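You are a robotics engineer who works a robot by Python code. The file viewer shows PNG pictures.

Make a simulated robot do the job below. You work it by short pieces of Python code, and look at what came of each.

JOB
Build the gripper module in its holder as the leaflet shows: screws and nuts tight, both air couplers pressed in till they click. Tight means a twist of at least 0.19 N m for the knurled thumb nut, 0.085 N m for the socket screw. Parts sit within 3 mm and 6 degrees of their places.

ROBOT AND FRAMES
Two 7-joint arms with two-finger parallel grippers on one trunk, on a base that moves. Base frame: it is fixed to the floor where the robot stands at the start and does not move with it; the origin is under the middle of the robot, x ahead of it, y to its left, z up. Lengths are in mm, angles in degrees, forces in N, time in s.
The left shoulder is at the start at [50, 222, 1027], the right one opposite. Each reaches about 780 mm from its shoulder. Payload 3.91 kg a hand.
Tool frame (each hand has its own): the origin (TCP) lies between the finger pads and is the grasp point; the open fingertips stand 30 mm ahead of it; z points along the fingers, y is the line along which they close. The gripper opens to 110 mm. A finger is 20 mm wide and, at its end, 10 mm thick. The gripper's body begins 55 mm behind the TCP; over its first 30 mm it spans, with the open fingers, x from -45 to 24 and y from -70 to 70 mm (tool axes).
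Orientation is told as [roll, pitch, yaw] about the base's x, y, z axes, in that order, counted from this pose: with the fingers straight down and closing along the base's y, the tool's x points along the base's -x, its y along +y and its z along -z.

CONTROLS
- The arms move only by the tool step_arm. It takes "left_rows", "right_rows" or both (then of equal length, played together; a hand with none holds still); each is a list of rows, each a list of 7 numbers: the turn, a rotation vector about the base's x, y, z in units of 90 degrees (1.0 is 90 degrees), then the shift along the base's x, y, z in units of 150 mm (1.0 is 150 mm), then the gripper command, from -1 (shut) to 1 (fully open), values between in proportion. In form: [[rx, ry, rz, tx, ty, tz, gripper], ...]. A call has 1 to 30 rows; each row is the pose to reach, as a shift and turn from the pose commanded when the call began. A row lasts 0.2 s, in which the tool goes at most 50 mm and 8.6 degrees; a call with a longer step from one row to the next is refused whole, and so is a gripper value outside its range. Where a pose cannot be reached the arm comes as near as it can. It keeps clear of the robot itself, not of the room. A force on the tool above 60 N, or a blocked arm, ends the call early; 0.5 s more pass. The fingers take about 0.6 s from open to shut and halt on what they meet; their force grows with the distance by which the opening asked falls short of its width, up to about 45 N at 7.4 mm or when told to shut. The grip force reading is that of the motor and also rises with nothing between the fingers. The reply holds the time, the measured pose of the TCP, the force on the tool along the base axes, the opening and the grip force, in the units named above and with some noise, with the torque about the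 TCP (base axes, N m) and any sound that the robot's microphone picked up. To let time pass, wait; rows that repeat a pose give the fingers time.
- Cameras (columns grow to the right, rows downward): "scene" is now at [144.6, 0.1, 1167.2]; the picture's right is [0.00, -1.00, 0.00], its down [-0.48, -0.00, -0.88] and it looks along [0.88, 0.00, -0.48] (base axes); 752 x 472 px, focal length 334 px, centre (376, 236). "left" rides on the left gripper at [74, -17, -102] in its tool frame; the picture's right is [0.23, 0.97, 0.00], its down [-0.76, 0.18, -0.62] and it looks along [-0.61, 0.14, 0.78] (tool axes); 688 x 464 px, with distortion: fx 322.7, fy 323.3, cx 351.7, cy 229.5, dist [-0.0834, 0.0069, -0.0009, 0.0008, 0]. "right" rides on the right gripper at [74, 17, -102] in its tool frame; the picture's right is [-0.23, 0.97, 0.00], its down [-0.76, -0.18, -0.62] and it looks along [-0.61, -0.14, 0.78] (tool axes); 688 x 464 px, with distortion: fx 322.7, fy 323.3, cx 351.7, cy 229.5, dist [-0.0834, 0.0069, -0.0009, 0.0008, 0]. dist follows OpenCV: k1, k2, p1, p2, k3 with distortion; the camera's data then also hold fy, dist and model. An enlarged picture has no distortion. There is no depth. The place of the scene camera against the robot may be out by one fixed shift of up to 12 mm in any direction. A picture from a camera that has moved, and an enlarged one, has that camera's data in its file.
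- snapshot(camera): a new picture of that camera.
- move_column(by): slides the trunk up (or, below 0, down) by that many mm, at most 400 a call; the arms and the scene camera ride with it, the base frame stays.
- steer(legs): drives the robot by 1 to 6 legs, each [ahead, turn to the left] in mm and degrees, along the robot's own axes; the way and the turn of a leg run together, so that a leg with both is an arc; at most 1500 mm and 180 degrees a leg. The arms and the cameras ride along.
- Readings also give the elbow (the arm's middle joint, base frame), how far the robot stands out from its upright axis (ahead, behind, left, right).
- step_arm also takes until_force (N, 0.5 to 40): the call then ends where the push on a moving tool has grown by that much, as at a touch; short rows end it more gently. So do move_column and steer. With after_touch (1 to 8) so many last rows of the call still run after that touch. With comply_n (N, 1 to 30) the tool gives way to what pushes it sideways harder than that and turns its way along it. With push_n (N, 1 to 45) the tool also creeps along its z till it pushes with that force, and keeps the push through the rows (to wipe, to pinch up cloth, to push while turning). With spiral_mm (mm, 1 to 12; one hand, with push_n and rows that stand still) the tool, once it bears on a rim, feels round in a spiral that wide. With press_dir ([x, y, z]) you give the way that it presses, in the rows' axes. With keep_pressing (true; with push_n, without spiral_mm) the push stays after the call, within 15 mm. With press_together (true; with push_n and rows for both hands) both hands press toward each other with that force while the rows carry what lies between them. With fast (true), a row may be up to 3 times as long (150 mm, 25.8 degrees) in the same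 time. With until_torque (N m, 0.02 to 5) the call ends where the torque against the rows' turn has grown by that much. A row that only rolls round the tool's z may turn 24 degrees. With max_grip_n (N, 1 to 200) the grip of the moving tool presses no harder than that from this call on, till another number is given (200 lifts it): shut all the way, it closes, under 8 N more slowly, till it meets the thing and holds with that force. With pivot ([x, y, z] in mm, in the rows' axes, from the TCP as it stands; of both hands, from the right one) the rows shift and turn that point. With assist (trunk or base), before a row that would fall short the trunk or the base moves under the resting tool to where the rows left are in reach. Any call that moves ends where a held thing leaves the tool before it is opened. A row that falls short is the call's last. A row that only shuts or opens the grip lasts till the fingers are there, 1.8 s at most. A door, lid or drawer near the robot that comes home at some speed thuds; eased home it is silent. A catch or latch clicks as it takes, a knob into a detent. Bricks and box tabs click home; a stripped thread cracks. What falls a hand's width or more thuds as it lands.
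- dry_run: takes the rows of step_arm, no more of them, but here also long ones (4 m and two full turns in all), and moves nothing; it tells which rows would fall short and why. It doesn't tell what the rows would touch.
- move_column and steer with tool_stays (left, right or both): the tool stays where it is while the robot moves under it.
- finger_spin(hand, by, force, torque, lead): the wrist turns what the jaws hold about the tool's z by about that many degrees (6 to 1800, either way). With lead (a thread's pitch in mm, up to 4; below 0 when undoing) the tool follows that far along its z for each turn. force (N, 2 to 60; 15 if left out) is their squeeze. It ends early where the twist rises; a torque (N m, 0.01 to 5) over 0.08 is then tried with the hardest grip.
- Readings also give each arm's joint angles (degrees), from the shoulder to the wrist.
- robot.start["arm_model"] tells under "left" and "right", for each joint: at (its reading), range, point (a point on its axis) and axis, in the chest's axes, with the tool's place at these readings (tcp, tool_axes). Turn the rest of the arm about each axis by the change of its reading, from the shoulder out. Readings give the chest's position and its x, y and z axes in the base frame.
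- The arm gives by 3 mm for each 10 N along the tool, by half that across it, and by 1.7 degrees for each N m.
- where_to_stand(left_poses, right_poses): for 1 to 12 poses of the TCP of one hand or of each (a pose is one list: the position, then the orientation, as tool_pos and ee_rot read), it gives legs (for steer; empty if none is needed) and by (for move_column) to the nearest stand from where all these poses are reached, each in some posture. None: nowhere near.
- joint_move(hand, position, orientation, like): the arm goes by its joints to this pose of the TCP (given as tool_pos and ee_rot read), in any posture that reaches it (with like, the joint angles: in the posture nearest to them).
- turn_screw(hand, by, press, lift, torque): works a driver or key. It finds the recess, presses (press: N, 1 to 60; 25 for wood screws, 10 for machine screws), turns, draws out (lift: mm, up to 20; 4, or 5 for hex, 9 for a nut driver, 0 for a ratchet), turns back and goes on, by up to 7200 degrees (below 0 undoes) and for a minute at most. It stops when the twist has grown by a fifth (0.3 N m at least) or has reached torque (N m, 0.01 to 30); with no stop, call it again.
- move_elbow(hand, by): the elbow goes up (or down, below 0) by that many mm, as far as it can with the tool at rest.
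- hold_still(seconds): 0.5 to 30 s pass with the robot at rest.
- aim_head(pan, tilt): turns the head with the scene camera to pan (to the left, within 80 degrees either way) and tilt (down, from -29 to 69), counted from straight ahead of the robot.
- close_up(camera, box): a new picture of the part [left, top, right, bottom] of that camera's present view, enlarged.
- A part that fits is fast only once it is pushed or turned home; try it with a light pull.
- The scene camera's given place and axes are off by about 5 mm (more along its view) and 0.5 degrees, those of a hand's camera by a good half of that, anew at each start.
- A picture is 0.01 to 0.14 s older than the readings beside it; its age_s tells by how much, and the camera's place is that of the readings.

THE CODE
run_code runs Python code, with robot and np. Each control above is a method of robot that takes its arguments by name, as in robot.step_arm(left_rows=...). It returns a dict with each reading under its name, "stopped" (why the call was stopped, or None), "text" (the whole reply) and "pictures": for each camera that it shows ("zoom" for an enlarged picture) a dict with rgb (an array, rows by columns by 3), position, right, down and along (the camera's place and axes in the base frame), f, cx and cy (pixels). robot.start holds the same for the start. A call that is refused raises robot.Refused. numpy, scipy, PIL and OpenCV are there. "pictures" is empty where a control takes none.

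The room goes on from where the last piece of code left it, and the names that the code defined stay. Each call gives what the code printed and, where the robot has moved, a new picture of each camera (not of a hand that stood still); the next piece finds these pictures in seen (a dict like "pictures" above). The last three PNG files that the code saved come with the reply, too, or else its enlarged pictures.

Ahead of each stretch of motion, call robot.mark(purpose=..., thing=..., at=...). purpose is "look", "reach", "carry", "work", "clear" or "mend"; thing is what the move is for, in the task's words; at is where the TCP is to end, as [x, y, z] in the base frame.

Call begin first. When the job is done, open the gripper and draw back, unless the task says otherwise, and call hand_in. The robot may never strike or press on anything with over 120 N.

Request:
begin()

```text
The code runs in /workdir/runs/start0.
t: 0.0
left_tool_pos: [359.7, 184.6, 1069.2]
left_ee_rot: [-0.1, 0.1, 0.1]
left_force: [-0.5, -0.3, -0.2]
left_ft_torque: [-0.02, 0.02, 0.01]
left_gripper_width: 109.6
left_grasp_force: 0.2
left_joint angles: [132.2, 45.5, -96.8, 104.9, 125.0, -104.7, 62.4]
left_elbow: [218.3, 421.1, 1174.5]
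right_tool_pos: [305.4, -153.3, 1096.3]
right_ee_rot: [0.0, 0.0, 0.0]
right_force: [-0.5, 0.5, 0.5]
right_ft_torque: [0.02, 0.01, 0.0]
right_gripper_width: 109.9
right_grasp_force: 0.0
right_joint angles: [124.5, 41.8, -76.5, 109.5, -50.7, 112.8, -100.9]
right_elbow: [243.8, -404.4, 1164.8]
trunk travel left (down, up): [-269.0, 213.0]
robot x, y, heading: [-0.2, 2.2, 0.2]
stands out: [405.0, 293.0, 484.0, 470.0]
chest position: [-0.2, -0.1, 1027.6]
chest axes: [[1.0, 0.0, 0.0], [0.0, 1.0, 0.0], [0.0, 0.0, 1.0]]
head pan, tilt: [0.1, 28.6]
at 0 s; pictures: scene, right, left
```

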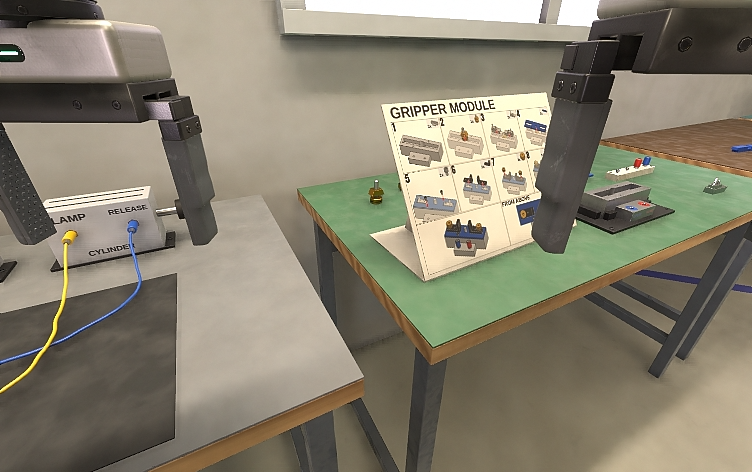

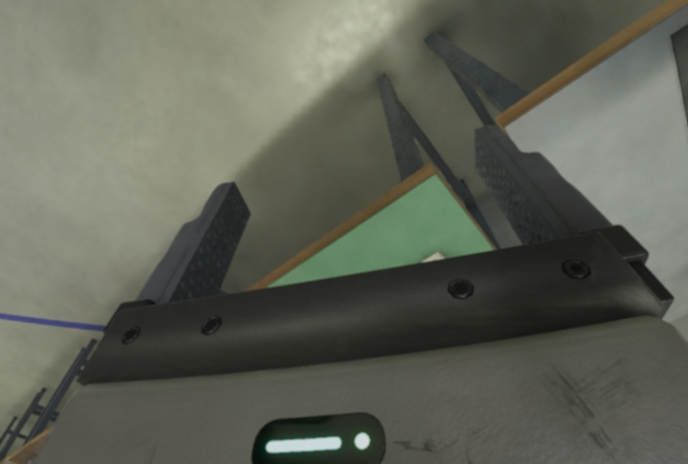

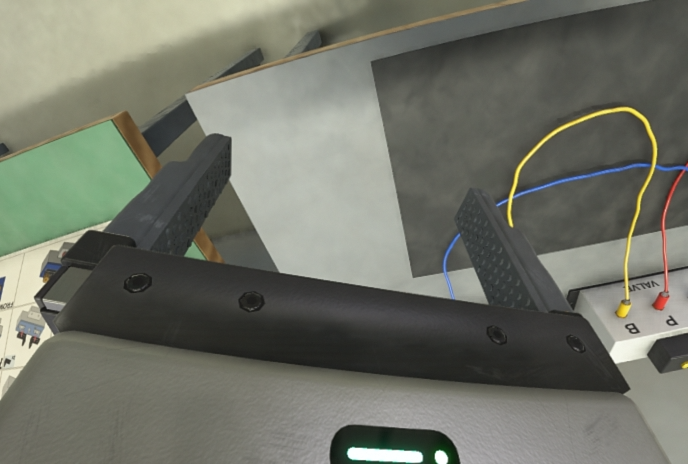

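```python
from PIL import Image
import cv2, json
print({k:v for k,v in robot.start.items() if k not in('pictures','text')})
def sv(p,name):
    Image.fromarray(np.asarray(p['rgb']).astype(np.uint8)).save(name)
r=robot.close_up(camera='scene',box=[370,80,570,290]); z=r['pictures']['zoom']; sv(z,'a.png'); print({k:v for k,v in z.items() if k!='rgb'}, z['rgb'].shape)
r=robot.close_up(camera='scene',box=[560,130,752,260]); z=r['pictures']['zoom']; sv(z,'b.png')
print(r['text'])
```

```text
{'stopped': None, 't': 0.0, 'left_tool_pos': [359.7, 184.6, 1069.2], 'left_ee_rot': [-0.1, 0.1, 0.1], 'left_force': [-0.5, -0.3, -0.2], 'left_ft_torque': [-0.02, 0.02, 0.01], 'left_gripper_width': 109.6, 'left_grasp_force': 0.2, 'left_joint angles': [132.2, 45.5, -96.8, 104.9, 125.0, -104.7, 62.4], 'left_elbow': [218.3, 421.1, 1174.5], 'right_tool_pos': [305.4, -153.3, 1096.3], 'right_ee_rot': [0.0, 0.0, 0.0], 'right_force': [-0.5, 0.5, 0.5], 'right_ft_torque': [0.02, 0.01, 0.0], 'right_gripper_width': 109.9, 'right_grasp_force': 0.0, 'right_joint angles': [124.5, 41.8, -76.5, 109.5, -50.7, 112.8, -100.9], 'right_elbow': [243.8, -404.4, 1164.8], 'trunk travel left (down, up)': [-269.0, 213.0], 'robot x, y, heading': [-0.2, 2.2, 0.2], 'stands out': [405.0, 293.0, 484.0, 470.0], 'chest position': [-0.2, -0.1, 1027.6], 'chest axes': [[1.0, 0.0, 0.0], [0.0, 1.0, 0.0], [0.0, 0.0, 1.0]], 'head pan, tilt': [0.1, 28.6], 'arm_model': {'left': {'at': [132.22, 45.51, -96.76, 104.93, 125.03, -104.72, 62.37], 'range': [[-66.0, 170.0], [-23.0, 147.0], [-147.0, 147.0], [2.0, 144.0], [-164.0, 164.0], [-115.0, 115.0], [-172.0, 172.0]], 'point': [[50.0, 157.8, 0.0], [50.0, 222.2, 0.0], [96.3, 285.9, 42.0], [216.5, 420.6, 147.9], [271.1, 351.9, 182.5], [359.2, 184.2, 232.3], [359.2, 184.2, 177.3]], 'axis':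 [[0.0, -1.0, 0.0], [-0.672, 0.0, 0.7406], [-0.519, -0.7134, -0.4709], [0.6051, 0.0825, -0.7918], [-0.4497, 0.8562, -0.2545], [-0.8853, -0.465, -0.0002], [-0.0003, 0.0002, 1.0]], 'slides': [False, False, False, False, False, False, False], 'tcp': [359.2, 184.2, 42.3], 'tool_axes': [[-1.0, -0.0014, -0.0003], [-0.0014, 1.0, -0.0002], [0.0003, -0.0002, -1.0]]}, 'right': {'at': [124.49, 41.8, -76.45, 109.46, -50.66, 112.78, -100.86], 'range': [[-66.0, 170.0], [-23.0, 147.0], [-147.0, 147.0], [2.0, 144.0], [-164.0, 164.0], [-115.0, 115.0], [-172.0, 172.0]], 'point': [[50.0, -157.8, 0.0], [50.0, -222.2, 0.0], [104.9, -281.7, 37.7], [240.9, -406.1, 136.8], [271.2, -330.4, 184.2], [305.2, -153.1, 260.1], [305.2, -153.1, 205.1]], 'axis': [[0.0, -1.0, 0.0], [0.5662, 0.0, -0.8242], [0.6145, -0.6665, 0.4221], [-0.6792, -0.1746, 0.7129], [0.1738, 0.9054, 0.3873], [-0.9821, 0.1885, -0.0001], [0.0002, 0.0001, -1.0]], 'slides': [False, False, False, False, False, False, False], 'tcp': [305.2, -153.1, 70.1], 'tool_axes': [[-1.0, 0.0001, -0.0002], [0.0001, 1.0, 0.0001], [0.0002, 0.0001, -1.0]]}}}
{'position': array([1.4460e+02, 1.0000e-01, 1.1672e+03]), 'right': array([ 9.e-04, -1.e+00,  0.e+00]), 'down': array([-4.784e-01, -4.000e-04, -8.781e-01]), 'along': array([ 8.781e-01,  8.000e-04, -4.784e-01]), 'f': 749.9, 'cx': 164.7, 'cy': 350.6, 'age_s': 0.026} (472, 752, 3)
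3.63 times; it has an f, cx and cy of its own
at 0 s; pictures: a.png, b.png
```

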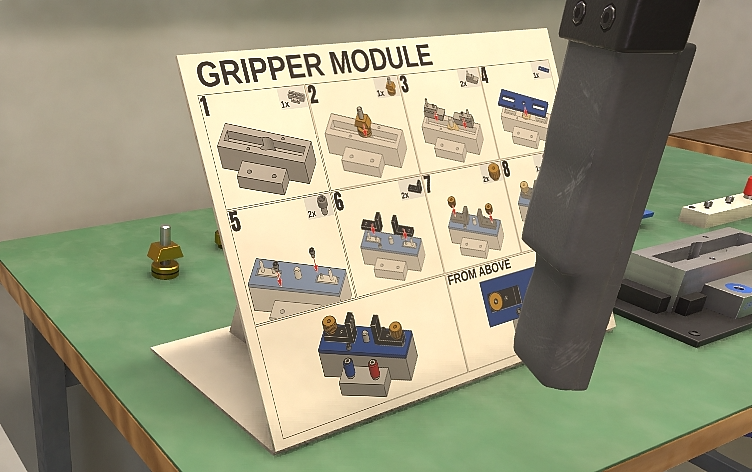

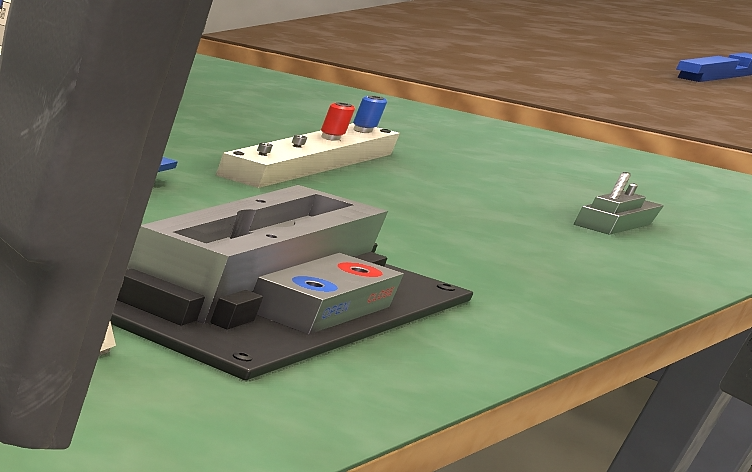

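```python
def ray(p,u,v):
    if p.get('dist') is not None and np.any(np.array(p.get('dist'))!=0):
        K=np.array([[p['f'],0,p['cx']],[0,p.get('fy',p['f']),p['cy']],[0,0,1]])
        x,y=cv2.undistortPoints(np.array([[[u,v]]],float),K,np.array(p['dist'],float))[0,0]
    else:
        x=(u-p['cx'])/p['f']; y=(v-p['cy'])/p.get('fy',p['f'])
    d=np.array(p['right'])*x+np.array(p['down'])*y+np.array(p['along'])
    return np.array(p['position'],float),d/np.linalg.norm(d)
def onz(p,u,v,z):
    o,d=ray(p,u,v); return o+d*(z-o[2])/d[2]
def tri(*obs):
    A=np.zeros((3,3));b=np.zeros(3);R=[]
    for p,u,v in obs:
        o,d=ray(p,u,v);M=np.eye(3)-np.outer(d,d);A+=M;b+=M@o;R.append((M,o))
    x=np.linalg.solve(A,b)
    return x.round(1),[round(float(np.linalg.norm(M@(x-o))),1) for M,o in R]
def proj(p,X):
    X=np.array(X,float)-np.array(p['position'])
    c=np.array([X@np.array(p['right']),X@np.array(p['down']),X@np.array(p['along'])])
    K=np.array([[p['f'],0,p['cx']],[0,p.get('fy',p['f']),p['cy']],[0,0,1]])
    D=np.array(p['dist'],float) if p.get('dist') is not None else np.zeros(5)
    return cv2.projectPoints(c.reshape(1,3),np.zeros(3),np.zeros(3),K,D)[0][0,0]
np.set_printoptions(suppress=True,precision=3)
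P=robot.start['pictures']
print({k:v for k,v in P['left'].items() if k!='rgb'})
print(tri((P['scene'],433,347),(P['right'],435,175),(P['left'],112,120)))
print(tri((P['scene'],363,377),(P['right'],503,128),(P['left'],186,94)))
c,_=tri((P['scene'],433,347),(P['right'],435,175),(P['left'],112,120))
for n,uv in dict(c=(433,347),fl=(298,188),edge=(751,213),fr=(600,143),r=(751,178),holder=(612,232),holder2=(675,211),leaf1=(426,280),leaf0=(370,235),piston=(376,203),jaw=(715,192),tray=(630,177),grey=(363,377),greyb=(262,196),greyf=(150,470)).items():
    print(n,onz(P['scene'],*uv,c[2]))
for uv in [(655,377),(683,358),(640,272),(751,290)]: print(onz(P['scene'],*uv,0))
```

```text
{'position': array([ 285.6,  167.6, 1173. ]), 'right': array([-0.228,  0.974,  0.001]), 'down': array([0.762, 0.178, 0.623]), 'along': array([ 0.606,  0.143, -0.782]), 'f': 322.7, 'cx': 351.7, 'cy': 229.5, 'fy': 323.3, 'dist': array([-0.083,  0.007, -0.001,  0.001,  0.   ]), 'model': 'radial', 'age_s': 0.047}
(array([464.8, -76.1, 819.3]), [3.2, 3.9, 1.3])
(array([418.2,  14.3, 817.8]), [3.9, 4.8, 1.0])
c [469.249 -76.741 819.3  ]
fl [1080.152  232.001  819.3  ]
edge [ 903.989 -935.111  819.3  ]
fr [1651.837 -998.525  819.3  ]
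r [ 1172.374 -1199.571   819.3  ]
holder [ 802.277 -525.336  819.3  ]
holder2 [ 915.923 -754.945  819.3  ]
leaf1 [621.844 -87.214 819.3  ]
leaf0 [787.738  13.838 819.3  ]
piston [966.884   0.846 819.3  ]
jaw [1048.56  -974.117  819.3  ]
tray [1181.939 -818.794  819.3  ]
grey [421.377  16.317 819.3  ]
greyb [1016.564  319.526  819.3  ]
greyf [316.883 215.636 819.3  ]
[ 1074.265 -1148.086     0.   ]
[ 1172.305 -1342.404     0.   ]
[ 1829.11  -1609.925     0.   ]
[ 1652.504 -2112.891     0.   ]
at 0 s; pictures: none, as the robot has not moved
```

```python
robot.mark(purpose='look',thing='way to the holder',at=[305,-153,1096])
r=robot.aim_head(pan=-58,tilt=32)
print(r['text'])
```

```text
t: 1.7
left_tool_pos: [359.7, 184.6, 1069.2]
left_ee_rot: [-0.1, 0.1, 0.1]
left_force: [-0.5, -0.2, -0.8]
left_ft_torque: [0.01, -0.01, 0.03]
left_gripper_width: 109.6
left_grasp_force: 0.1
left_joint angles: [132.2, 45.5, -96.8, 104.9, 125.0, -104.7, 62.4]
left_elbow: [218.3, 421.1, 1174.5]
right_tool_pos: [305.4, -153.3, 1096.3]
right_ee_rot: [0.0, 0.0, 0.0]
right_force: [0.4, 0.6, -0.4]
right_ft_torque: [0.0, 0.01, -0.01]
right_gripper_width: 109.9
right_grasp_force: 0.0
right_joint angles: [124.5, 41.8, -76.5, 109.5, -50.7, 112.8, -100.9]
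right_elbow: [243.8, -404.4, 1164.8]
trunk travel left (down, up): [-269.0, 213.0]
robot x, y, heading: [-0.2, 2.2, 0.2]
stands out: [405.0, 293.0, 484.0, 470.0]
chest position: [-0.2, -0.1, 1027.6]
chest axes: [[1.0, 0.0, 0.0], [0.0, 1.0, 0.0], [0.0, 0.0, 1.0]]
head pan, tilt: [-58.1, 31.9]
at 2 s; pictures: scene
```

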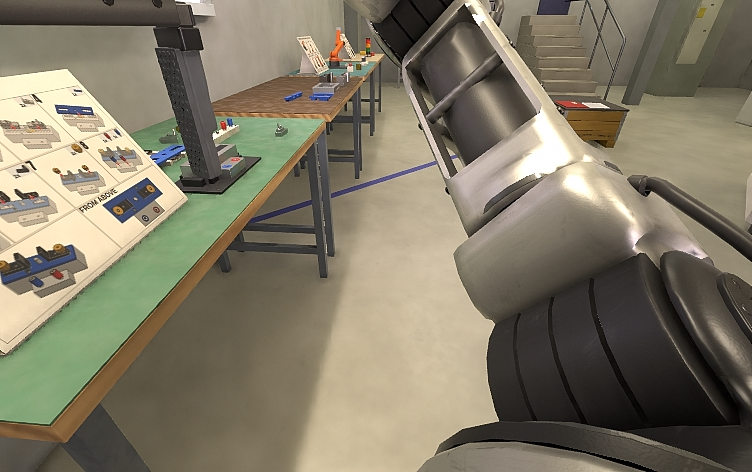

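```python
S1=seen['scene']
def zoom(cam,box,name=None):
    z=robot.close_up(camera=cam,box=[int(round(b)) for b in box])['pictures']['zoom']
    if name: sv(z,name)
    return z
z1=zoom('scene',[0,70,170,200],'a.png');z2=zoom('scene',[0,160,190,305],'b.png');z3=zoom('scene',[130,90,330,210],'c.png')
print({k:v for k,v in S1.items() if k!='rgb'})
for uv in [(51,426),(325,120),(281,134),(261,158),(222,193)]: print(onz(S1,*uv,819))
```

```text
{'position': array([  94.3,  -87.3, 1161.1]), 'right': array([-0.849, -0.529,  0.   ]), 'down': array([-0.28 ,  0.449, -0.849]), 'along': array([ 0.449, -0.72 , -0.529]), 'f': 333.6, 'cx': 376.0, 'cy': 236.0, 'age_s': 0.045}
[471.562 -70.221 819.   ]
[ 1083.074 -1251.42    819.   ]
[1079.608 -985.029  819.   ]
[ 929.407 -752.91   819.   ]
[ 809.141 -522.811  819.   ]
at 2 s; pictures: a.png, b.png, c.png
```

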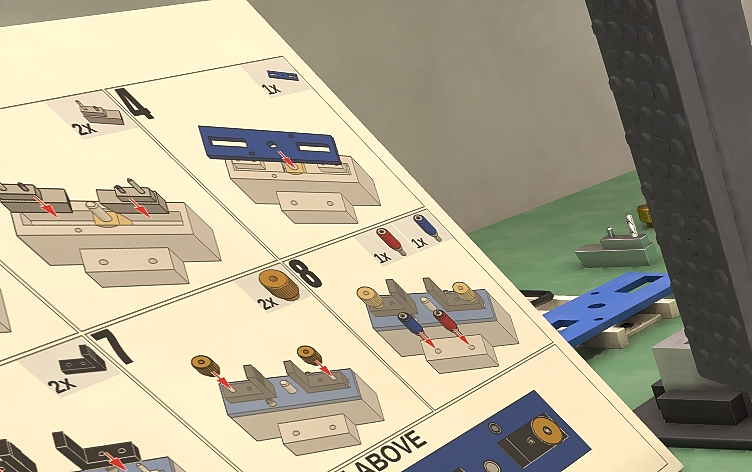

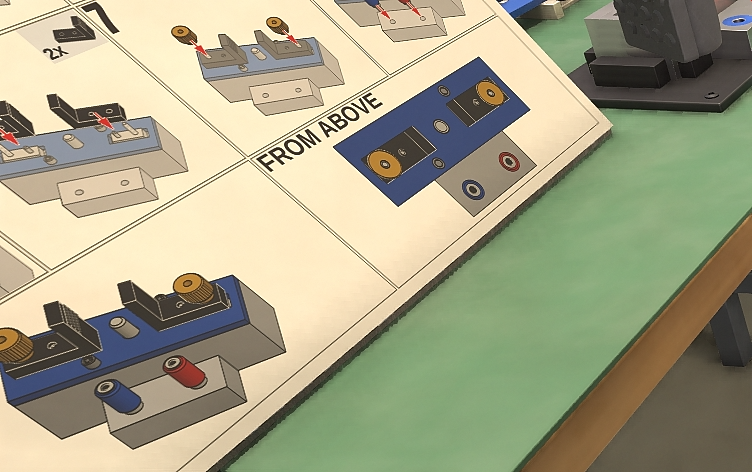

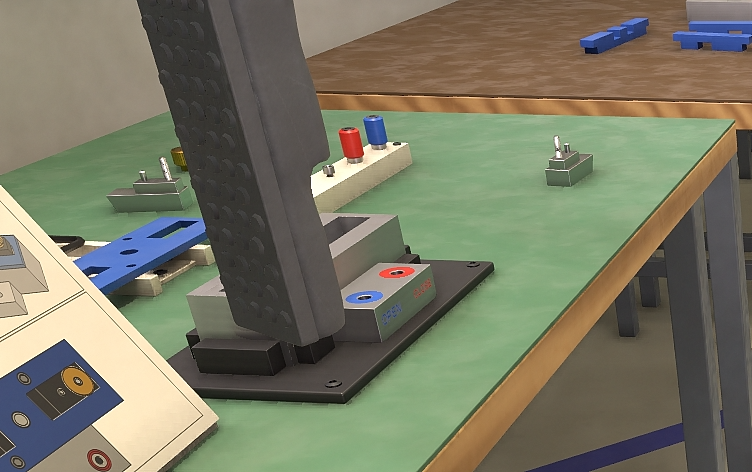

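```python
z1=zoom('scene',[0,85,115,160],'a.png');z2=zoom('scene',[40,125,160,200],'b.png');z3=zoom('scene',[75,165,185,235],'c.png')
print(tri((P['scene'],547,93),(S1,66,69)))
```

```text
(array([ 869.6, -342.4, 1100.7]), [1.8, 1.8])
at 2 s; pictures: a.png, b.png, c.png
```

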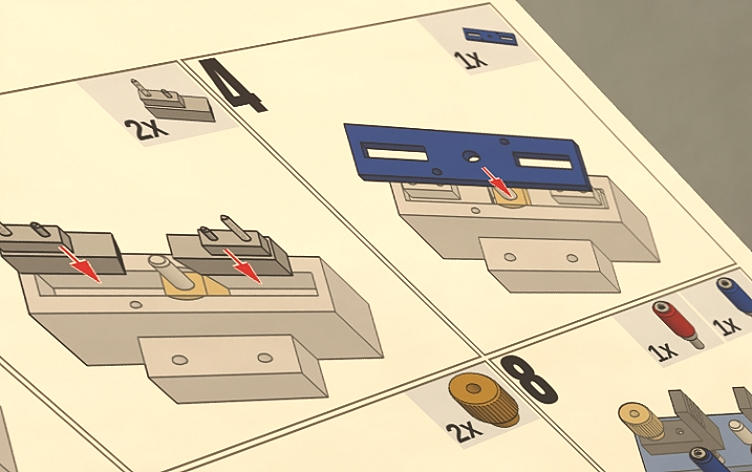

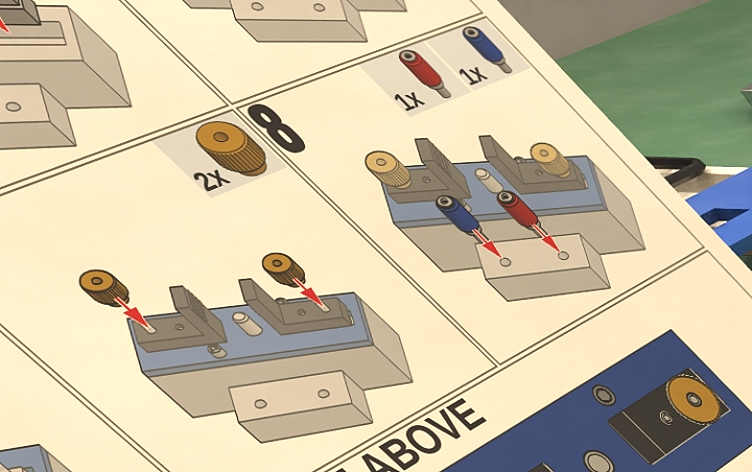

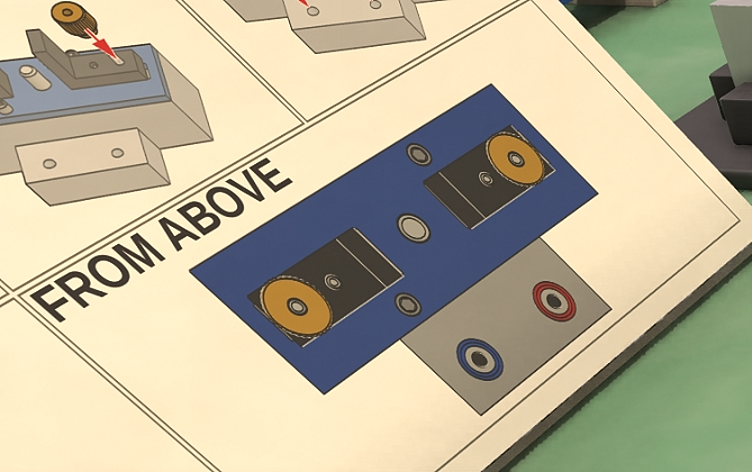

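```python
H=np.radians(27.4)
EA=np.array([np.cos(H),np.sin(H),0]);EB=np.array([-np.sin(H),np.cos(H),0]);EZ=np.array([0,0,1.])
def T(p): p=np.array(p,float); return np.array([p@EA,p@EB,p[2]]).round(1)
def W(a,b,z): return a*EA+b*EB+z*EZ
for n,uv in dict(jawfar=(170,143),nut=(178,133),cover=(165,166),jaw=(281,136),tray=(235,133),tabcorner=(325,120),back=(172,117)).items(): print(n,T(onz(S1,*uv,819)))
for n,uv in dict(piston=(376,203),nut=(401,189),leaf1=(426,280),leaf0=(370,235),fl=(298,188),greyc=(363,377),greyb=(262,196)).items(): print(n,T(onz(P['scene'],*uv,819)))
print('leafR',T(onz(S1,187,200,819)))
# legs
for uv in [(383,75),(432,37)]: print('leg',T(onz(P['right'],*uv,0)))
for uv in [(324,277),(331,255),(226,272)]: print('leg',T(onz(S1,*uv,0)))
z1=zoom('scene',[120,105,245,185],'a.png')
print(robot.where_to_stand(right_poses=[list(W(859,-444,850))+[0,0,27]]))
print(robot.where_to_stand(left_poses=[list(W(859,-444,850))+[0,0,27]]))
```

```text
jawfar [  855.9 -1226.1   819. ]
nut [  904.3 -1354.1   819. ]
cover [  732.2 -1005.1   819. ]
jaw [  496.3 -1344.2   819. ]
tray [  686.  -1371.4   819. ]
tabcorner [  385.7 -1609.5   819. ]
back [ 1089.4 -1612.2   819. ]
piston [ 859.4 -444.5  819. ]
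nut [ 919.1 -558.2  819. ]
leaf1 [ 512.3 -363.9  819. ]
leaf0 [ 706.2 -350.5  819. ]
fl [1066.6 -291.3  819. ]
greyc [ 381.8 -179.5  819. ]
greyb [1050.4 -184.2  819. ]
leafR [ 541.2 -792.3  819. ]
leg [ 414.8 -320.2    0. ]
leg [ 423.  -122.4    0. ]
leg [  441.7 -1530.8     0. ]
leg [  443.8 -1740.8     0. ]
leg [  999.1 -1531.1     0. ]
{'stopped': None, 'text': 'legs: [[0.0, -40.6], [691.5, 0.0], [0.0, 130.6]]\nby: -100.0', 'legs': [[0.0, -40.6], [691.5, 0.0], [0.0, 130.6]], 'by': -100.0, 'pictures': {}}
{'stopped': None, 'text': 'legs: [[0.0, -40.6], [691.5, 0.0], [0.0, 40.6]]\nby: -100.0', 'legs': [[0.0, -40.6], [691.5, 0.0], [0.0, 40.6]], 'by': -100.0, 'pictures': {}}
at 2 s; pictures: scene, a.png
```

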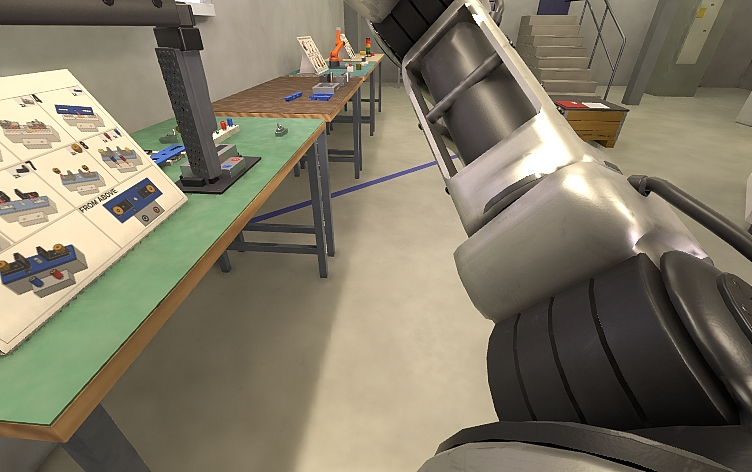

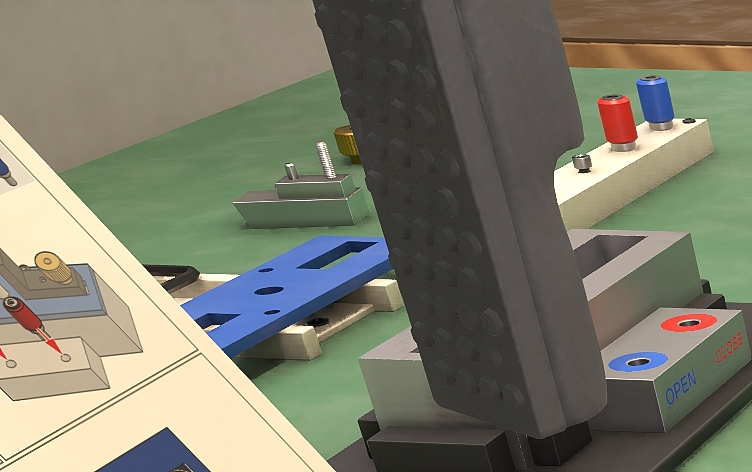

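```python
robot.mark(purpose='look',thing='piston behind the leaflet and room for the base',at=[305,-153,1096])
r=robot.aim_head(pan=5,tilt=52)
S2=robot.snapshot(camera='scene')['pictures']['scene']
print({k:v for k,v in S2.items() if k!='rgb'})
u,v=proj(S2,W(880,-480,835));print(u,v)
zp=zoom('scene',[u-62,max(0,v-39),u+62,max(0,v-39)+78],'a.png')
```

```text
{'position': array([ 124.3,    7.4, 1128. ]), 'right': array([ 0.088, -0.996,  0.   ]), 'down': array([-0.785, -0.069, -0.616]), 'along': array([ 0.613,  0.054, -0.788]), 'f': 333.6, 'cx': 376.0, 'cy': 236.0, 'age_s': 0.047}
421.9018501991002 15.77568286881717
at 3 s; pictures: scene, a.png
```

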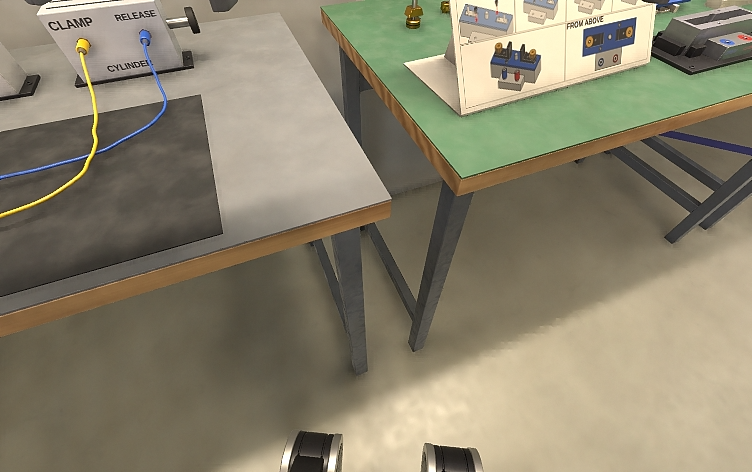

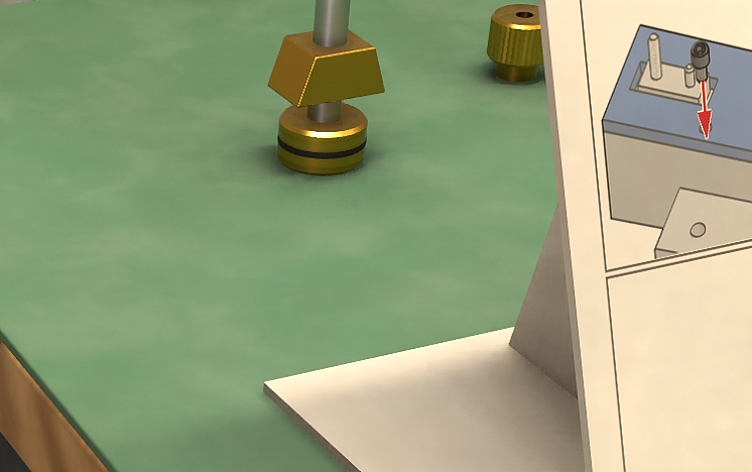

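```python
for uv in [(300,432),(343,434),(423,443),(468,447),(280,470),(483,470)]:
    print(onz(S2,*uv,100),onz(S2,*uv,75))
for uv in [(360,374),(415,350)]: print('leg',T(onz(S2,*uv,0)))
for uv in [(461,114),(650,62),(404,63),(461,179),(391,200),(322,5)]: print(uv,T(onz(S2,*uv,819)))
print(tri((S2,461,179),(P['scene'],433,347),(S1,51,426),(P['right'],435,175),(P['left'],112,120)))
print('piston',T(onz(zp,322,160,819)),'nut',T(onz(zp,517,74,819)))
z1=zoom('scene',[470,10,650,110],'a.png')
z1=zoom('scene',[640,0,752,85],'b.png')
print(robot.hold_still.__doc__)
```

```text
[242.286 222.26  100.   ] [245.156 227.485  75.   ]
[247.812 106.774 100.   ] [250.816 109.191  75.   ]
[ 245.972 -106.145  100.   ] [ 248.931 -108.907   75.   ]
[ 247.344 -223.469  100.   ] [ 250.336 -229.084   75.   ]
[155.712 253.581 100.   ] [156.476 259.568  75.   ]
[ 200.786 -257.206  100.   ] [ 202.646 -263.641   75.   ]
leg [ 423.2 -121.8    0. ]
leg [ 425.3 -321.6    0. ]
(461, 114) [ 519.3 -368.7  819. ]
(650, 62) [ 535.3 -811.6  819. ]
(404, 63) [ 717.  -358.6  819. ]
(461, 179) [ 383.8 -286.4  819. ]
(391, 200) [ 383.9 -182.6  819. ]
(322, 5) [1083.5 -300.   819. ]
(array([462.4, -74.2, 825.1]), [2.6, 1.6, 3.9, 5.9, 2.7])
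piston [ 871.9 -454.9  819. ] nut [ 920.2 -567.3  819. ]
None
at 3 s; pictures: a.png, b.png
```

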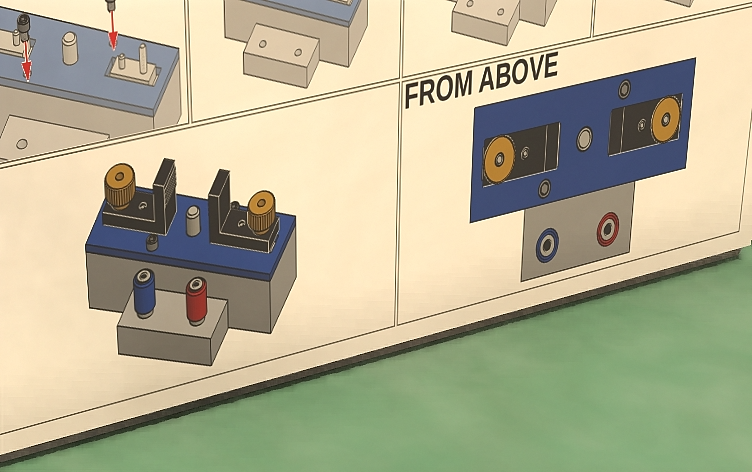

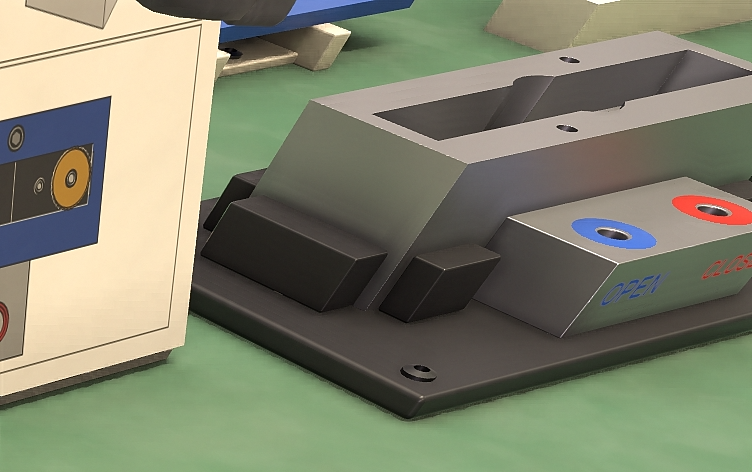

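```python
z1=zoom('scene',[260,340,500,472],'a.png')
for z in (100,300,500,700): print(z,[onz(S2,*uv,z)[:2] for uv in [(300,432),(343,434),(423,443),(468,447)]])
print([m for m in dir(robot) if not m.startswith('_')])
```

```text
100 [array([242.286, 222.26 ]), array([247.812, 106.774]), array([ 245.972, -106.145]), array([ 247.344, -223.469])]
300 [array([219.332, 180.458]), array([223.783,  87.441]), array([222.3  , -84.055]), array([ 223.405, -178.553])]
500 [array([196.377, 138.657]), array([199.753,  68.107]), array([198.629, -61.964]), array([ 199.467, -133.637])]
700 [array([173.423,  96.855]), array([175.723,  48.774]), array([174.957, -39.874]), array([175.528, -88.721])]
['Refused', 'start']
at 3 s; pictures: a.png
```

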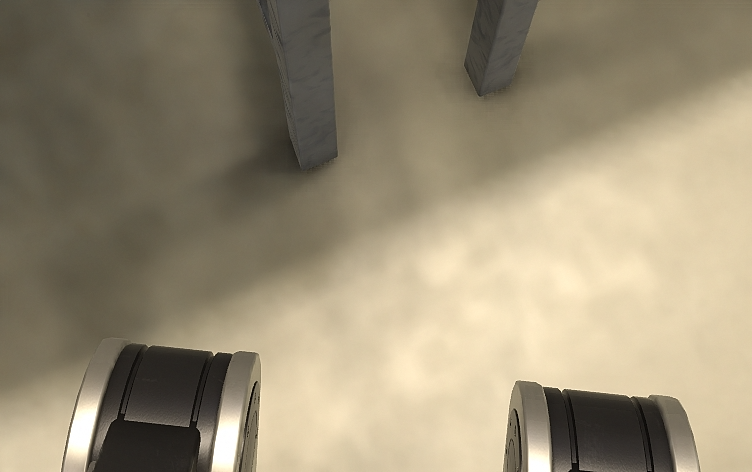

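```python
robot.mark(purpose='reach',thing='piston',at=list(W(872,-455,880)))
r=robot.move_column(by=210)
print(r['text'])
S3=robot.snapshot(camera='scene')['pictures']['scene']
```

```text
t: 6.6
left_tool_pos: [359.2, 184.2, 1278.7]
left_ee_rot: [-0.1, 0.1, 0.1]
left_force: [0.4, -0.1, 0.7]
left_ft_torque: [-0.02, -0.03, 0.0]
left_gripper_width: 109.6
left_grasp_force: 0.1
left_joint angles: [132.0, 45.6, -96.6, 105.0, 124.9, -104.7, 62.5]
left_elbow: [214.4, 420.3, 1383.5]
right_tool_pos: [305.2, -153.1, 1307.6]
right_ee_rot: [0.0, 0.0, 0.0]
right_force: [-0.3, 0.6, 0.0]
right_ft_torque: [0.03, 0.02, -0.02]
right_gripper_width: 109.9
right_grasp_force: 0.1
right_joint angles: [124.5, 41.8, -76.6, 109.5, -50.7, 112.7, -100.9]
right_elbow: [241.1, -403.5, 1371.7]
trunk travel left (down, up): [-479.0, 3.0]
robot x, y, heading: [-0.2, 2.2, 0.2]
stands out: [405.0, 293.0, 484.0, 471.0]
chest position: [-0.6, -0.2, 1236.4]
chest axes: [[1.0, 0.0, -0.0001], [0.0, 1.0, 0.0], [0.0001, 0.0, 1.0]]
head pan, tilt: [5.0, 52.0]
at 7 s; pictures: scene, right, left
```

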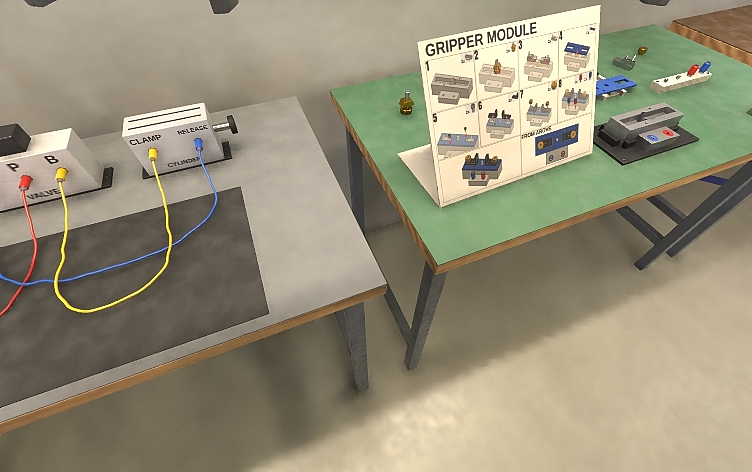

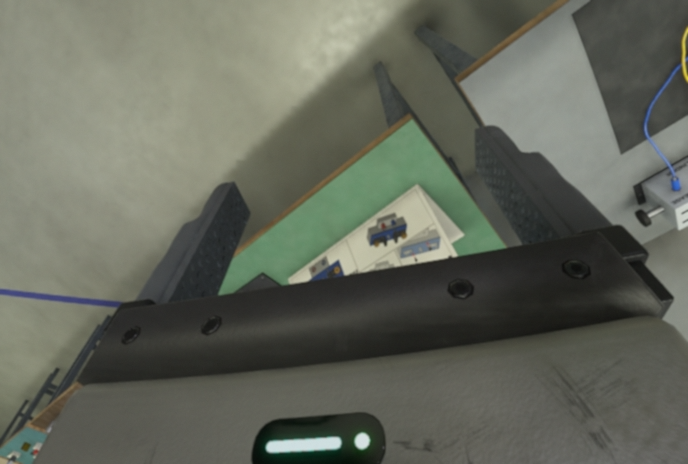

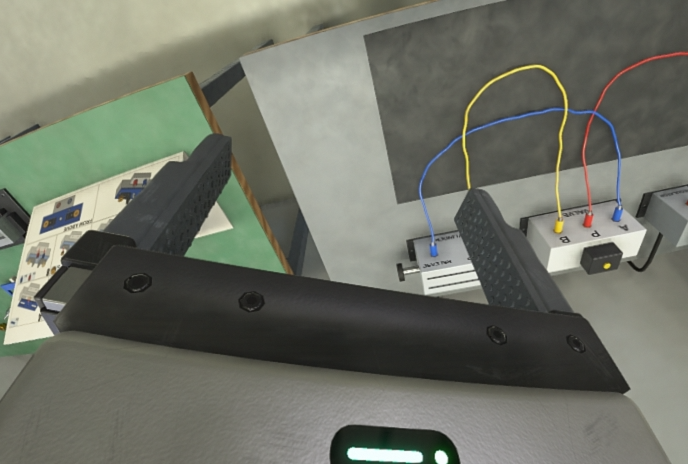

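```python
z1=zoom('scene',[420,40,545,115],'a.png');z2=zoom('scene',[490,20,610,96],'b.png');z3=zoom('scene',[425,85,550,163],'c.png')
print([T(tri((S3,*a),(P['scene'],*b))[0]) for a,b in [((417,40),(382,104)),((600,5),(547,93)),((442,206),(426,280)),((398,151),(370,235)),((438,265),(433,347))]])
print('piston',T(onz(S3,406,111,819)))
print([onz(S3,376,471,z) for z in (0,200,819)])
```

```text
[array([ 658.7, -351.5, 1093.3]), array([ 670.5, -775.2, 1091.3]), array([ 508.5, -362.4,  821.8]), array([ 732.7, -364.5,  802.9]), array([ 383.8, -286.3,  815.8])]
piston [ 866.  -450.4  819. ]
[array([190.154,  13.294,   0.   ]), array([180.324,  12.413, 200.   ]), array([149.902,   9.686, 819.   ])]
at 7 s; pictures: a.png, b.png, c.png
```

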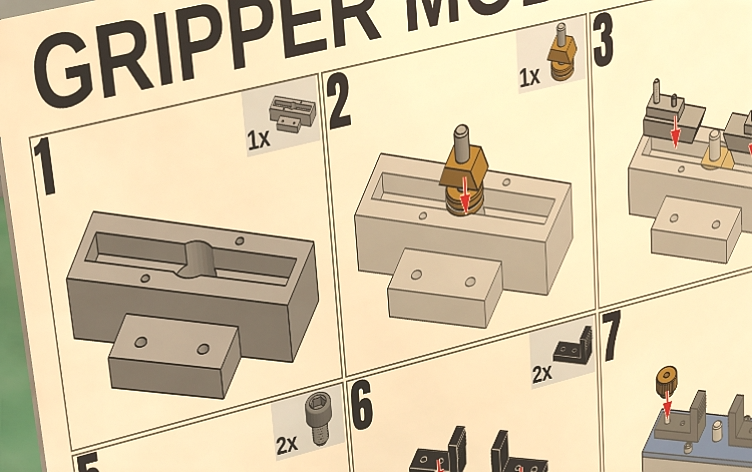

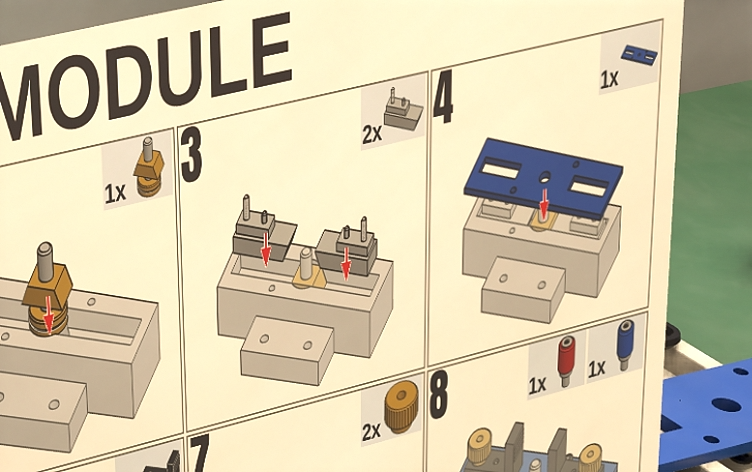

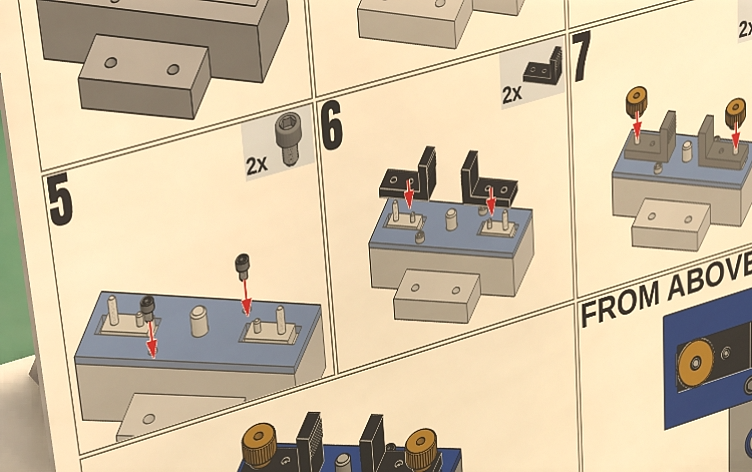

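```python
zp3=zoom('scene',[346,65,466,141],'a.png');zh3=zoom('scene',[585,92,710,170],'b.png');zf3=zoom('scene',[590,30,725,112],'c.png')
```

```text
at 7 s; pictures: a.png, b.png, c.png
```

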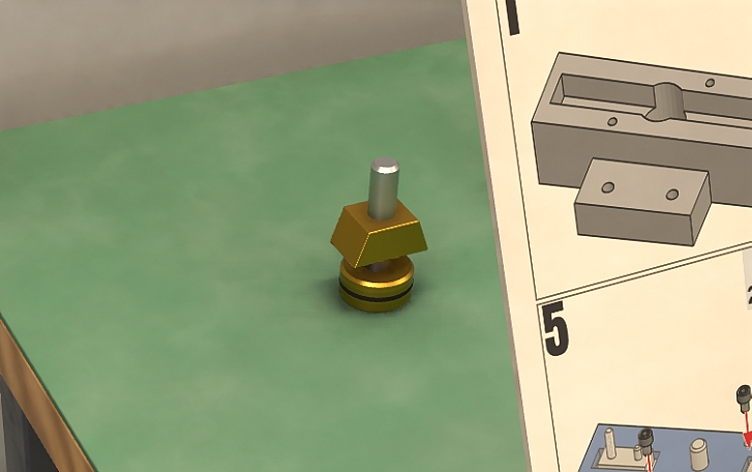

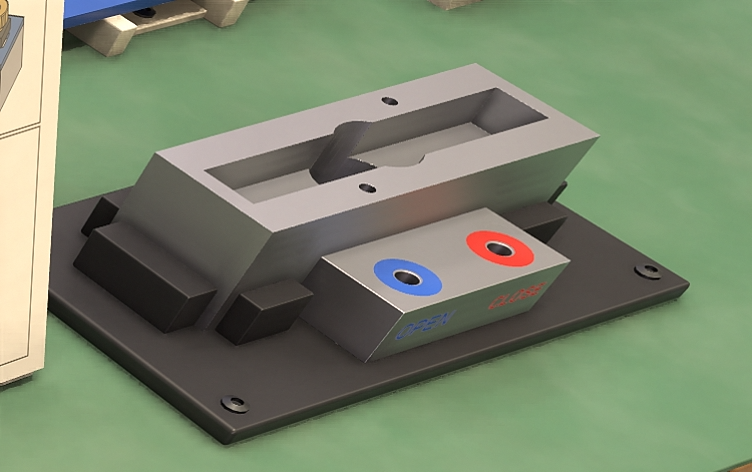

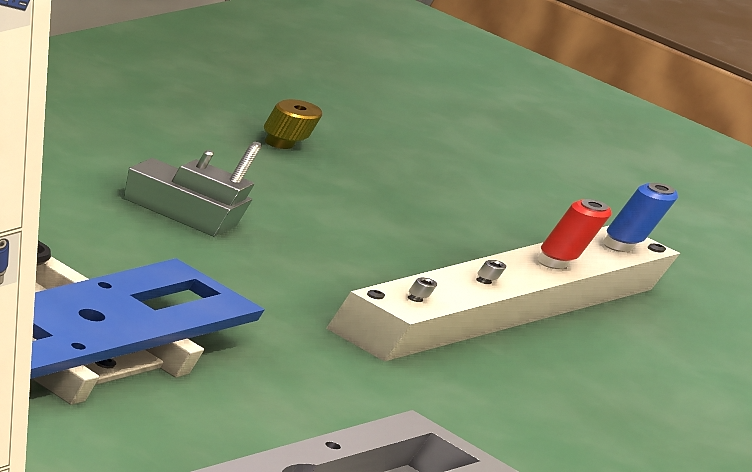

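```python
from scipy.spatial.transform import Rotation as Rot
from scipy.optimize import least_squares
AM=robot.start['arm_model']
R0=np.diag([-1.,1,-1])
def rpy2R(e): return Rot.from_euler('xyz',e,degrees=True).as_matrix()@R0
def R2rpy(R): return Rot.from_matrix(R@R0).as_euler('xyz',degrees=True)
def rotm(ax,deg):
    ax=np.array(ax,float);ax/=np.linalg.norm(ax);t=np.radians(deg)
    K=np.array([[0,-ax[2],ax[1]],[ax[2],0,-ax[0]],[-ax[1],ax[0],0]])
    return np.eye(3)+np.sin(t)*K+(1-np.cos(t))*K@K
def fk(h,q):
    m=AM[h];R=np.eye(3);t=np.zeros(3);pts=[]
    for i in range(7):
        p=np.array(m['point'][i]);pts.append(R@p+t)
        Ri=rotm(m['axis'][i],q[i]-m['at'][i])
        t=R@(p-Ri@p)+t;R=R@Ri
    return R@np.array(m['tcp'])+t,R@np.array(m['tool_axes']).T,pts
def ik(h,p,R,q0,w=0.02,elbow_up=0):
    lo,hi=np.array(AM[h]['range']).T
    def f(q):
        pp,RR,pts=fk(h,q)
        return np.r_[pp-p,300*Rot.from_matrix(RR@R.T).as_rotvec(),w*(q-q0),elbow_up*(300-pts[3][2])]
    s=least_squares(f,np.clip(q0,lo+2.1,hi-2.1),bounds=(lo+2,hi-2))
    return s.x,np.linalg.norm(s.fun[:6])
def plan_ik(h,stand,pT,yawT,q0=None,**k):
    a,b,hd,z=stand;Rz=rotm(EZ,hd)
    p=Rz.T@(np.array(pT,float)-[a,b,z]);R=Rz.T@rpy2R([0,0,yawT])
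    q,e=ik(h,p,R,np.array(AM[h]['at']) if q0 is None else q0,**k)
    pts=fk(h,q)[2]
    return q.round(0),round(e,1),[(Rz@pts[i]+[a,b,z]).round(0) for i in (1,3,5)]
print(fk('left',r['left_joint angles'])[0]+r['chest position'])
for st in [(190,-650,-60,1236),(200,-620,-50,1236),(190,-680,-75,1236)]:
    print(st)
    for pT in [(868,-452,894),(920,-567,858),(570,-960,930)]:
        for eu in (0,0.02):
            print('  ',pT,eu,*plan_ik('left',st,pT,0,elbow_up=eu))
print('piston top',T(tri((zp3,386,163),(P['scene'],376.5,181))[0]))
for uv in [(345,206),(399,199),(420,222),(369,234)]: print(T(onz(zp3,*uv,860)))
for uv in [(155,153),(475,63),(599,136),(273,233)]: print(T(onz(zh3,*uv,875)))
```

```text
[ 358.832  184.135 1278.035]
(190, -650, -60, 1236)
   (868, -452, 894) 0 [ 104.  109. -128.   70.   94.  -65.   22.] 0.0 [array([ 407., -582., 1236.]), array([ 617., -373., 1203.]), array([ 868., -452., 1084.])]
   (868, -452, 894) 0.02 [ 24. 102. -81.  70. 130. -45.  12.] 0.1 [array([ 407., -582., 1236.]), array([ 655., -421., 1277.]), array([ 868., -452., 1084.])]
   (920, -567, 858) 0 [  78.   79. -126.   51.  123.  -54.   21.] 0.0 [array([ 407., -582., 1236.]), array([ 692., -496., 1210.]), array([ 920., -567., 1048.])]
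   (920, -567, 858) 0.02 [  90.   77. -145.   51.  132.  -51.   19.] 0.1 [array([ 407., -582., 1236.]), array([ 696., -507., 1220.]), array([ 920., -567., 1048.])]
   (570, -960, 930) 0 [  93.   36. -116.   94.   91.  -65.  117.] 0.0 [array([ 407., -582., 1236.]), array([ 673., -718., 1240.]), array([ 570., -960., 1120.])]
   (570, -960, 930) 0.02 [ 111.   23. -145.   94.  113.  -45.  112.] 0.1 [array([ 407., -582., 1236.]), array([ 632., -760., 1319.]), array([ 570., -960., 1120.])]
(200, -620, -50, 1236)
   (868, -452, 894) 0 [  98.   89. -130.   73.  100.  -60.   31.] 0.0 [array([ 402., -515., 1236.]), array([ 643., -340., 1226.]), array([ 868., -452., 1084.])]
   (868, -452, 894) 0.02 [ 113.   89. -145.   73.  101.  -60.   31.] 0.1 [array([ 402., -515., 1236.]), array([ 644., -340., 1227.]), array([ 868., -452., 1084.])]
   (920, -567, 858) 0 [  77.   63. -117.   47.  114.  -58.   29.] 0.0 [array([ 402., -515., 1236.]), array([ 693., -463., 1193.]), array([ 920., -567., 1048.])]
   (920, -567, 858) 0.02 [  88.   58. -145.   47.  135.  -52.   23.] 0.2 [array([ 402., -515., 1236.]), array([ 698., -487., 1215.]), array([ 920., -567., 1048.])]
   (570, -960, 930) 0 [  91.   15. -116.   75.   98.  -66.  108.] 0.0 [array([ 402., -515., 1236.]), array([ 634., -703., 1234.]), array([ 570., -960., 1120.])]
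   (570, -960, 930) 0.02 [ 107.    2. -145.   75.  131.  -47.   98.] 0.1 [array([ 402., -515., 1236.]), array([ 586., -740., 1306.]), array([ 570., -960., 1120.])]
(190, -680, -75, 1236)
   (868, -452, 894) 0 [ 102.  131. -119.   62.   93.  -68.    7.] 0.0 [array([ 418., -671., 1236.]), array([ 599., -439., 1189.]), array([ 868., -452., 1084.])]
   (868, -452, 894) 0.02 [  56.  113. -133.   62.  157.  -43.  -14.] 0.1 [array([ 418., -671., 1236.]), array([ 664., -510., 1281.]), array([ 868., -452., 1084.])]
   (920, -567, 858) 0 [ 116.  112. -142.   51.  100.  -63.   15.] 0.0 [array([ 418., -671., 1236.]), array([ 667., -517., 1177.]), array([ 920., -567., 1048.])]
   (920, -567, 858) 0.02 [  61.   97. -131.   51.  151.  -46.    1.] 0.2 [array([ 418., -671., 1236.]), array([ 699., -572., 1234.]), array([ 920., -567., 1048.])]
   (570, -960, 930) 0 [  95.   66. -120.  115.   81.  -66.  126.] 0.0 [array([ 418., -671., 1236.]), array([ 709., -736., 1239.]), array([ 570., -960., 1120.])]
   (570, -960, 930) 0.02 [ 114.   57. -145.  115.   88.  -54.  128.] 0.1 [array([ 418., -671., 1236.]), array([ 695., -764., 1291.]), array([ 570., -960., 1120.])]
piston top [ 862.3 -448.1  878.8]
[ 867.4 -433.1  860. ]
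[ 863.7 -457.1  860. ]
[ 843.6 -457.3  860. ]
[ 843.3 -433.1  860. ]
[ 570.4 -857.3  875. ]
[  569.8 -1036.    875. ]
[  510.6 -1034.8   875. ]
[ 511.4 -857.   875. ]
at 7 s; pictures: none, as the robot has not moved
```

```python
def legs2pose(legs,st):
    x,y,h=st
    for d,t in legs:
        if abs(t)<1e-6: x+=d*np.cos(np.radians(h));y+=d*np.sin(np.radians(h))
        else:
            c=d*np.sinc(np.radians(t)/2/np.pi);x+=c*np.cos(np.radians(h+t/2));y+=c*np.sin(np.radians(h+t/2));h+=t
    return T([x,y,0])[:2],round(h-27.4,1)
for h in ('left','right'):
  for pT in [(865,-450,894),(920,-567,858),(904,-1354,858),(856,-1226,860),(1000,-900,858),(1060,-900,858),(1150,-900,858)]:
    s=robot.where_to_stand(**{h+'_poses':[list(W(*pT))+[0,0,27]]})
    print(h,pT,legs2pose(s['legs'],r['robot x, y, heading']) if s.get('legs') else s['text'],s.get('by'))
```

```text
left (865, -450, 894) (array([ 195.4, -603.9]), -27.2) -100.0
left (920, -567, 858) (array([ 195.4, -603.9]), -87.2) -200.0
left (904, -1354, 858) (array([  187.1, -1274.7]), -87.2) -200.0
left (856, -1226, 860) (array([  190.4, -1106.9]), -87.2) -100.0
left (1000, -900, 858) legs: None
by: None None
left (1060, -900, 858) legs: None
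by: None None
left (1150, -900, 858) legs: None
by: None None
right (865, -450, 894) (array([  98.1, -300.9]), 62.8) -200.0
right (920, -567, 858) legs: None
by: None None
right (904, -1354, 858) (array([  155.6, -1173.7]), 62.8) -200.0
right (856, -1226, 860) (array([ 192.3, -939.2]), 32.8) -200.0
right (1000, -900, 858) legs: None
by: None None
right (1060, -900, 858) legs: None
by: None None
right (1150, -900, 858) legs: None
by: None None
at 7 s; pictures: scene
```

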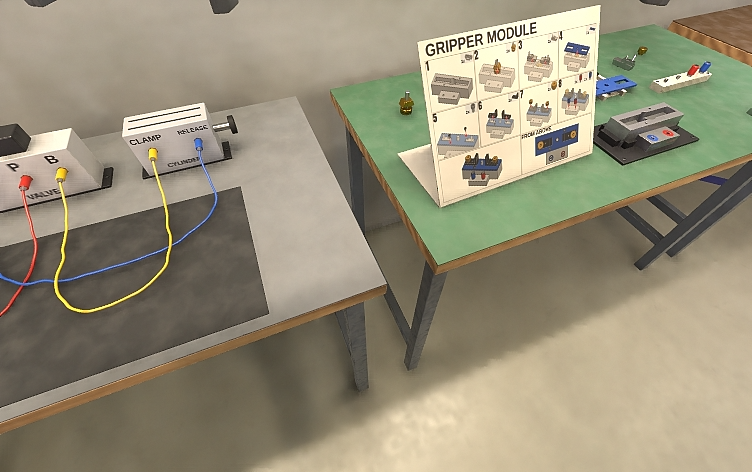

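```python
out=set()
for h,bs in (('left',(-450,-570,-700,-850)),('right',(-900,-1050,-1226,-1354))):
  for b in bs:
    for a in (880,930,960):
        s=robot.where_to_stand(**{h+'_poses':[list(W(a,b,860))+[0,0,27]]})
        if s.get('legs'):
            p,hd=legs2pose(s['legs'],r['robot x, y, heading']);print(h,a,b,p,hd,s['by'])
s=robot.where_to_stand(left_poses=[list(W(*p))+[0,0,27] for p in [(865,-450,894),(920,-567,858),(540,-946,930)]]);print(s['text'],legs2pose(s['legs'],r['robot x, y, heading']))
s=robot.where_to_stand(right_poses=[list(W(*p))+[0,0,27] for p in [(904,-1354,858),(856,-1226,860),(686,-1371,880),(540,-946,930)]]);print(s['text'],s['legs'] and legs2pose(s['legs'],r['robot x, y, heading']))
```

```text
left 880 -450 [ 195.4 -603.9] -27.2 -200.0
left 930 -450 [ 195.4 -603.9] -87.2 -200.0
left 880 -570 [ 195.4 -603.9] -87.2 -200.0
left 930 -570 [ 195.4 -603.9] -87.2 -200.0
left 960 -570 [ 195.4 -603.9] -87.2 -200.0
left 880 -700 [ 195.4 -603.9] -87.2 -200.0
left 930 -700 [ 195.4 -603.9] -87.2 -200.0
left 960 -700 [ 195.4 -603.9] -87.2 -200.0
left 880 -850 [ 193.7 -771.6] -87.2 -200.0
left 930 -850 [ 193.7 -771.6] -87.2 -200.0
left 960 -850 [ 193.7 -771.6] -87.2 -200.0
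right 880 -900 [ 193.7 -771.6] 32.8 -200.0
right 930 -900 [ 159.6 -838.2] 62.8 -200.0
right 880 -1050 [ 193.7 -771.6] 32.8 -200.0
right 930 -1050 [  156.9 -1006. ] 62.8 -200.0
right 880 -1226 [ 192.3 -939.2] 32.8 -200.0
right 880 -1354 [  190.4 -1106.9] 32.8 -200.0
legs: [[0.0, -45.0], [636.4, 0.0], [0.0, -15.0]]
by: -100.0 (array([ 195.4, -603.9]), -87.2)
legs: [[0.0, -55.3], [1185.9, 0.0], [0.0, 145.3]]
by: -200.0 (array([  155.6, -1173.7]), 62.8)
at 7 s; pictures: scene
```

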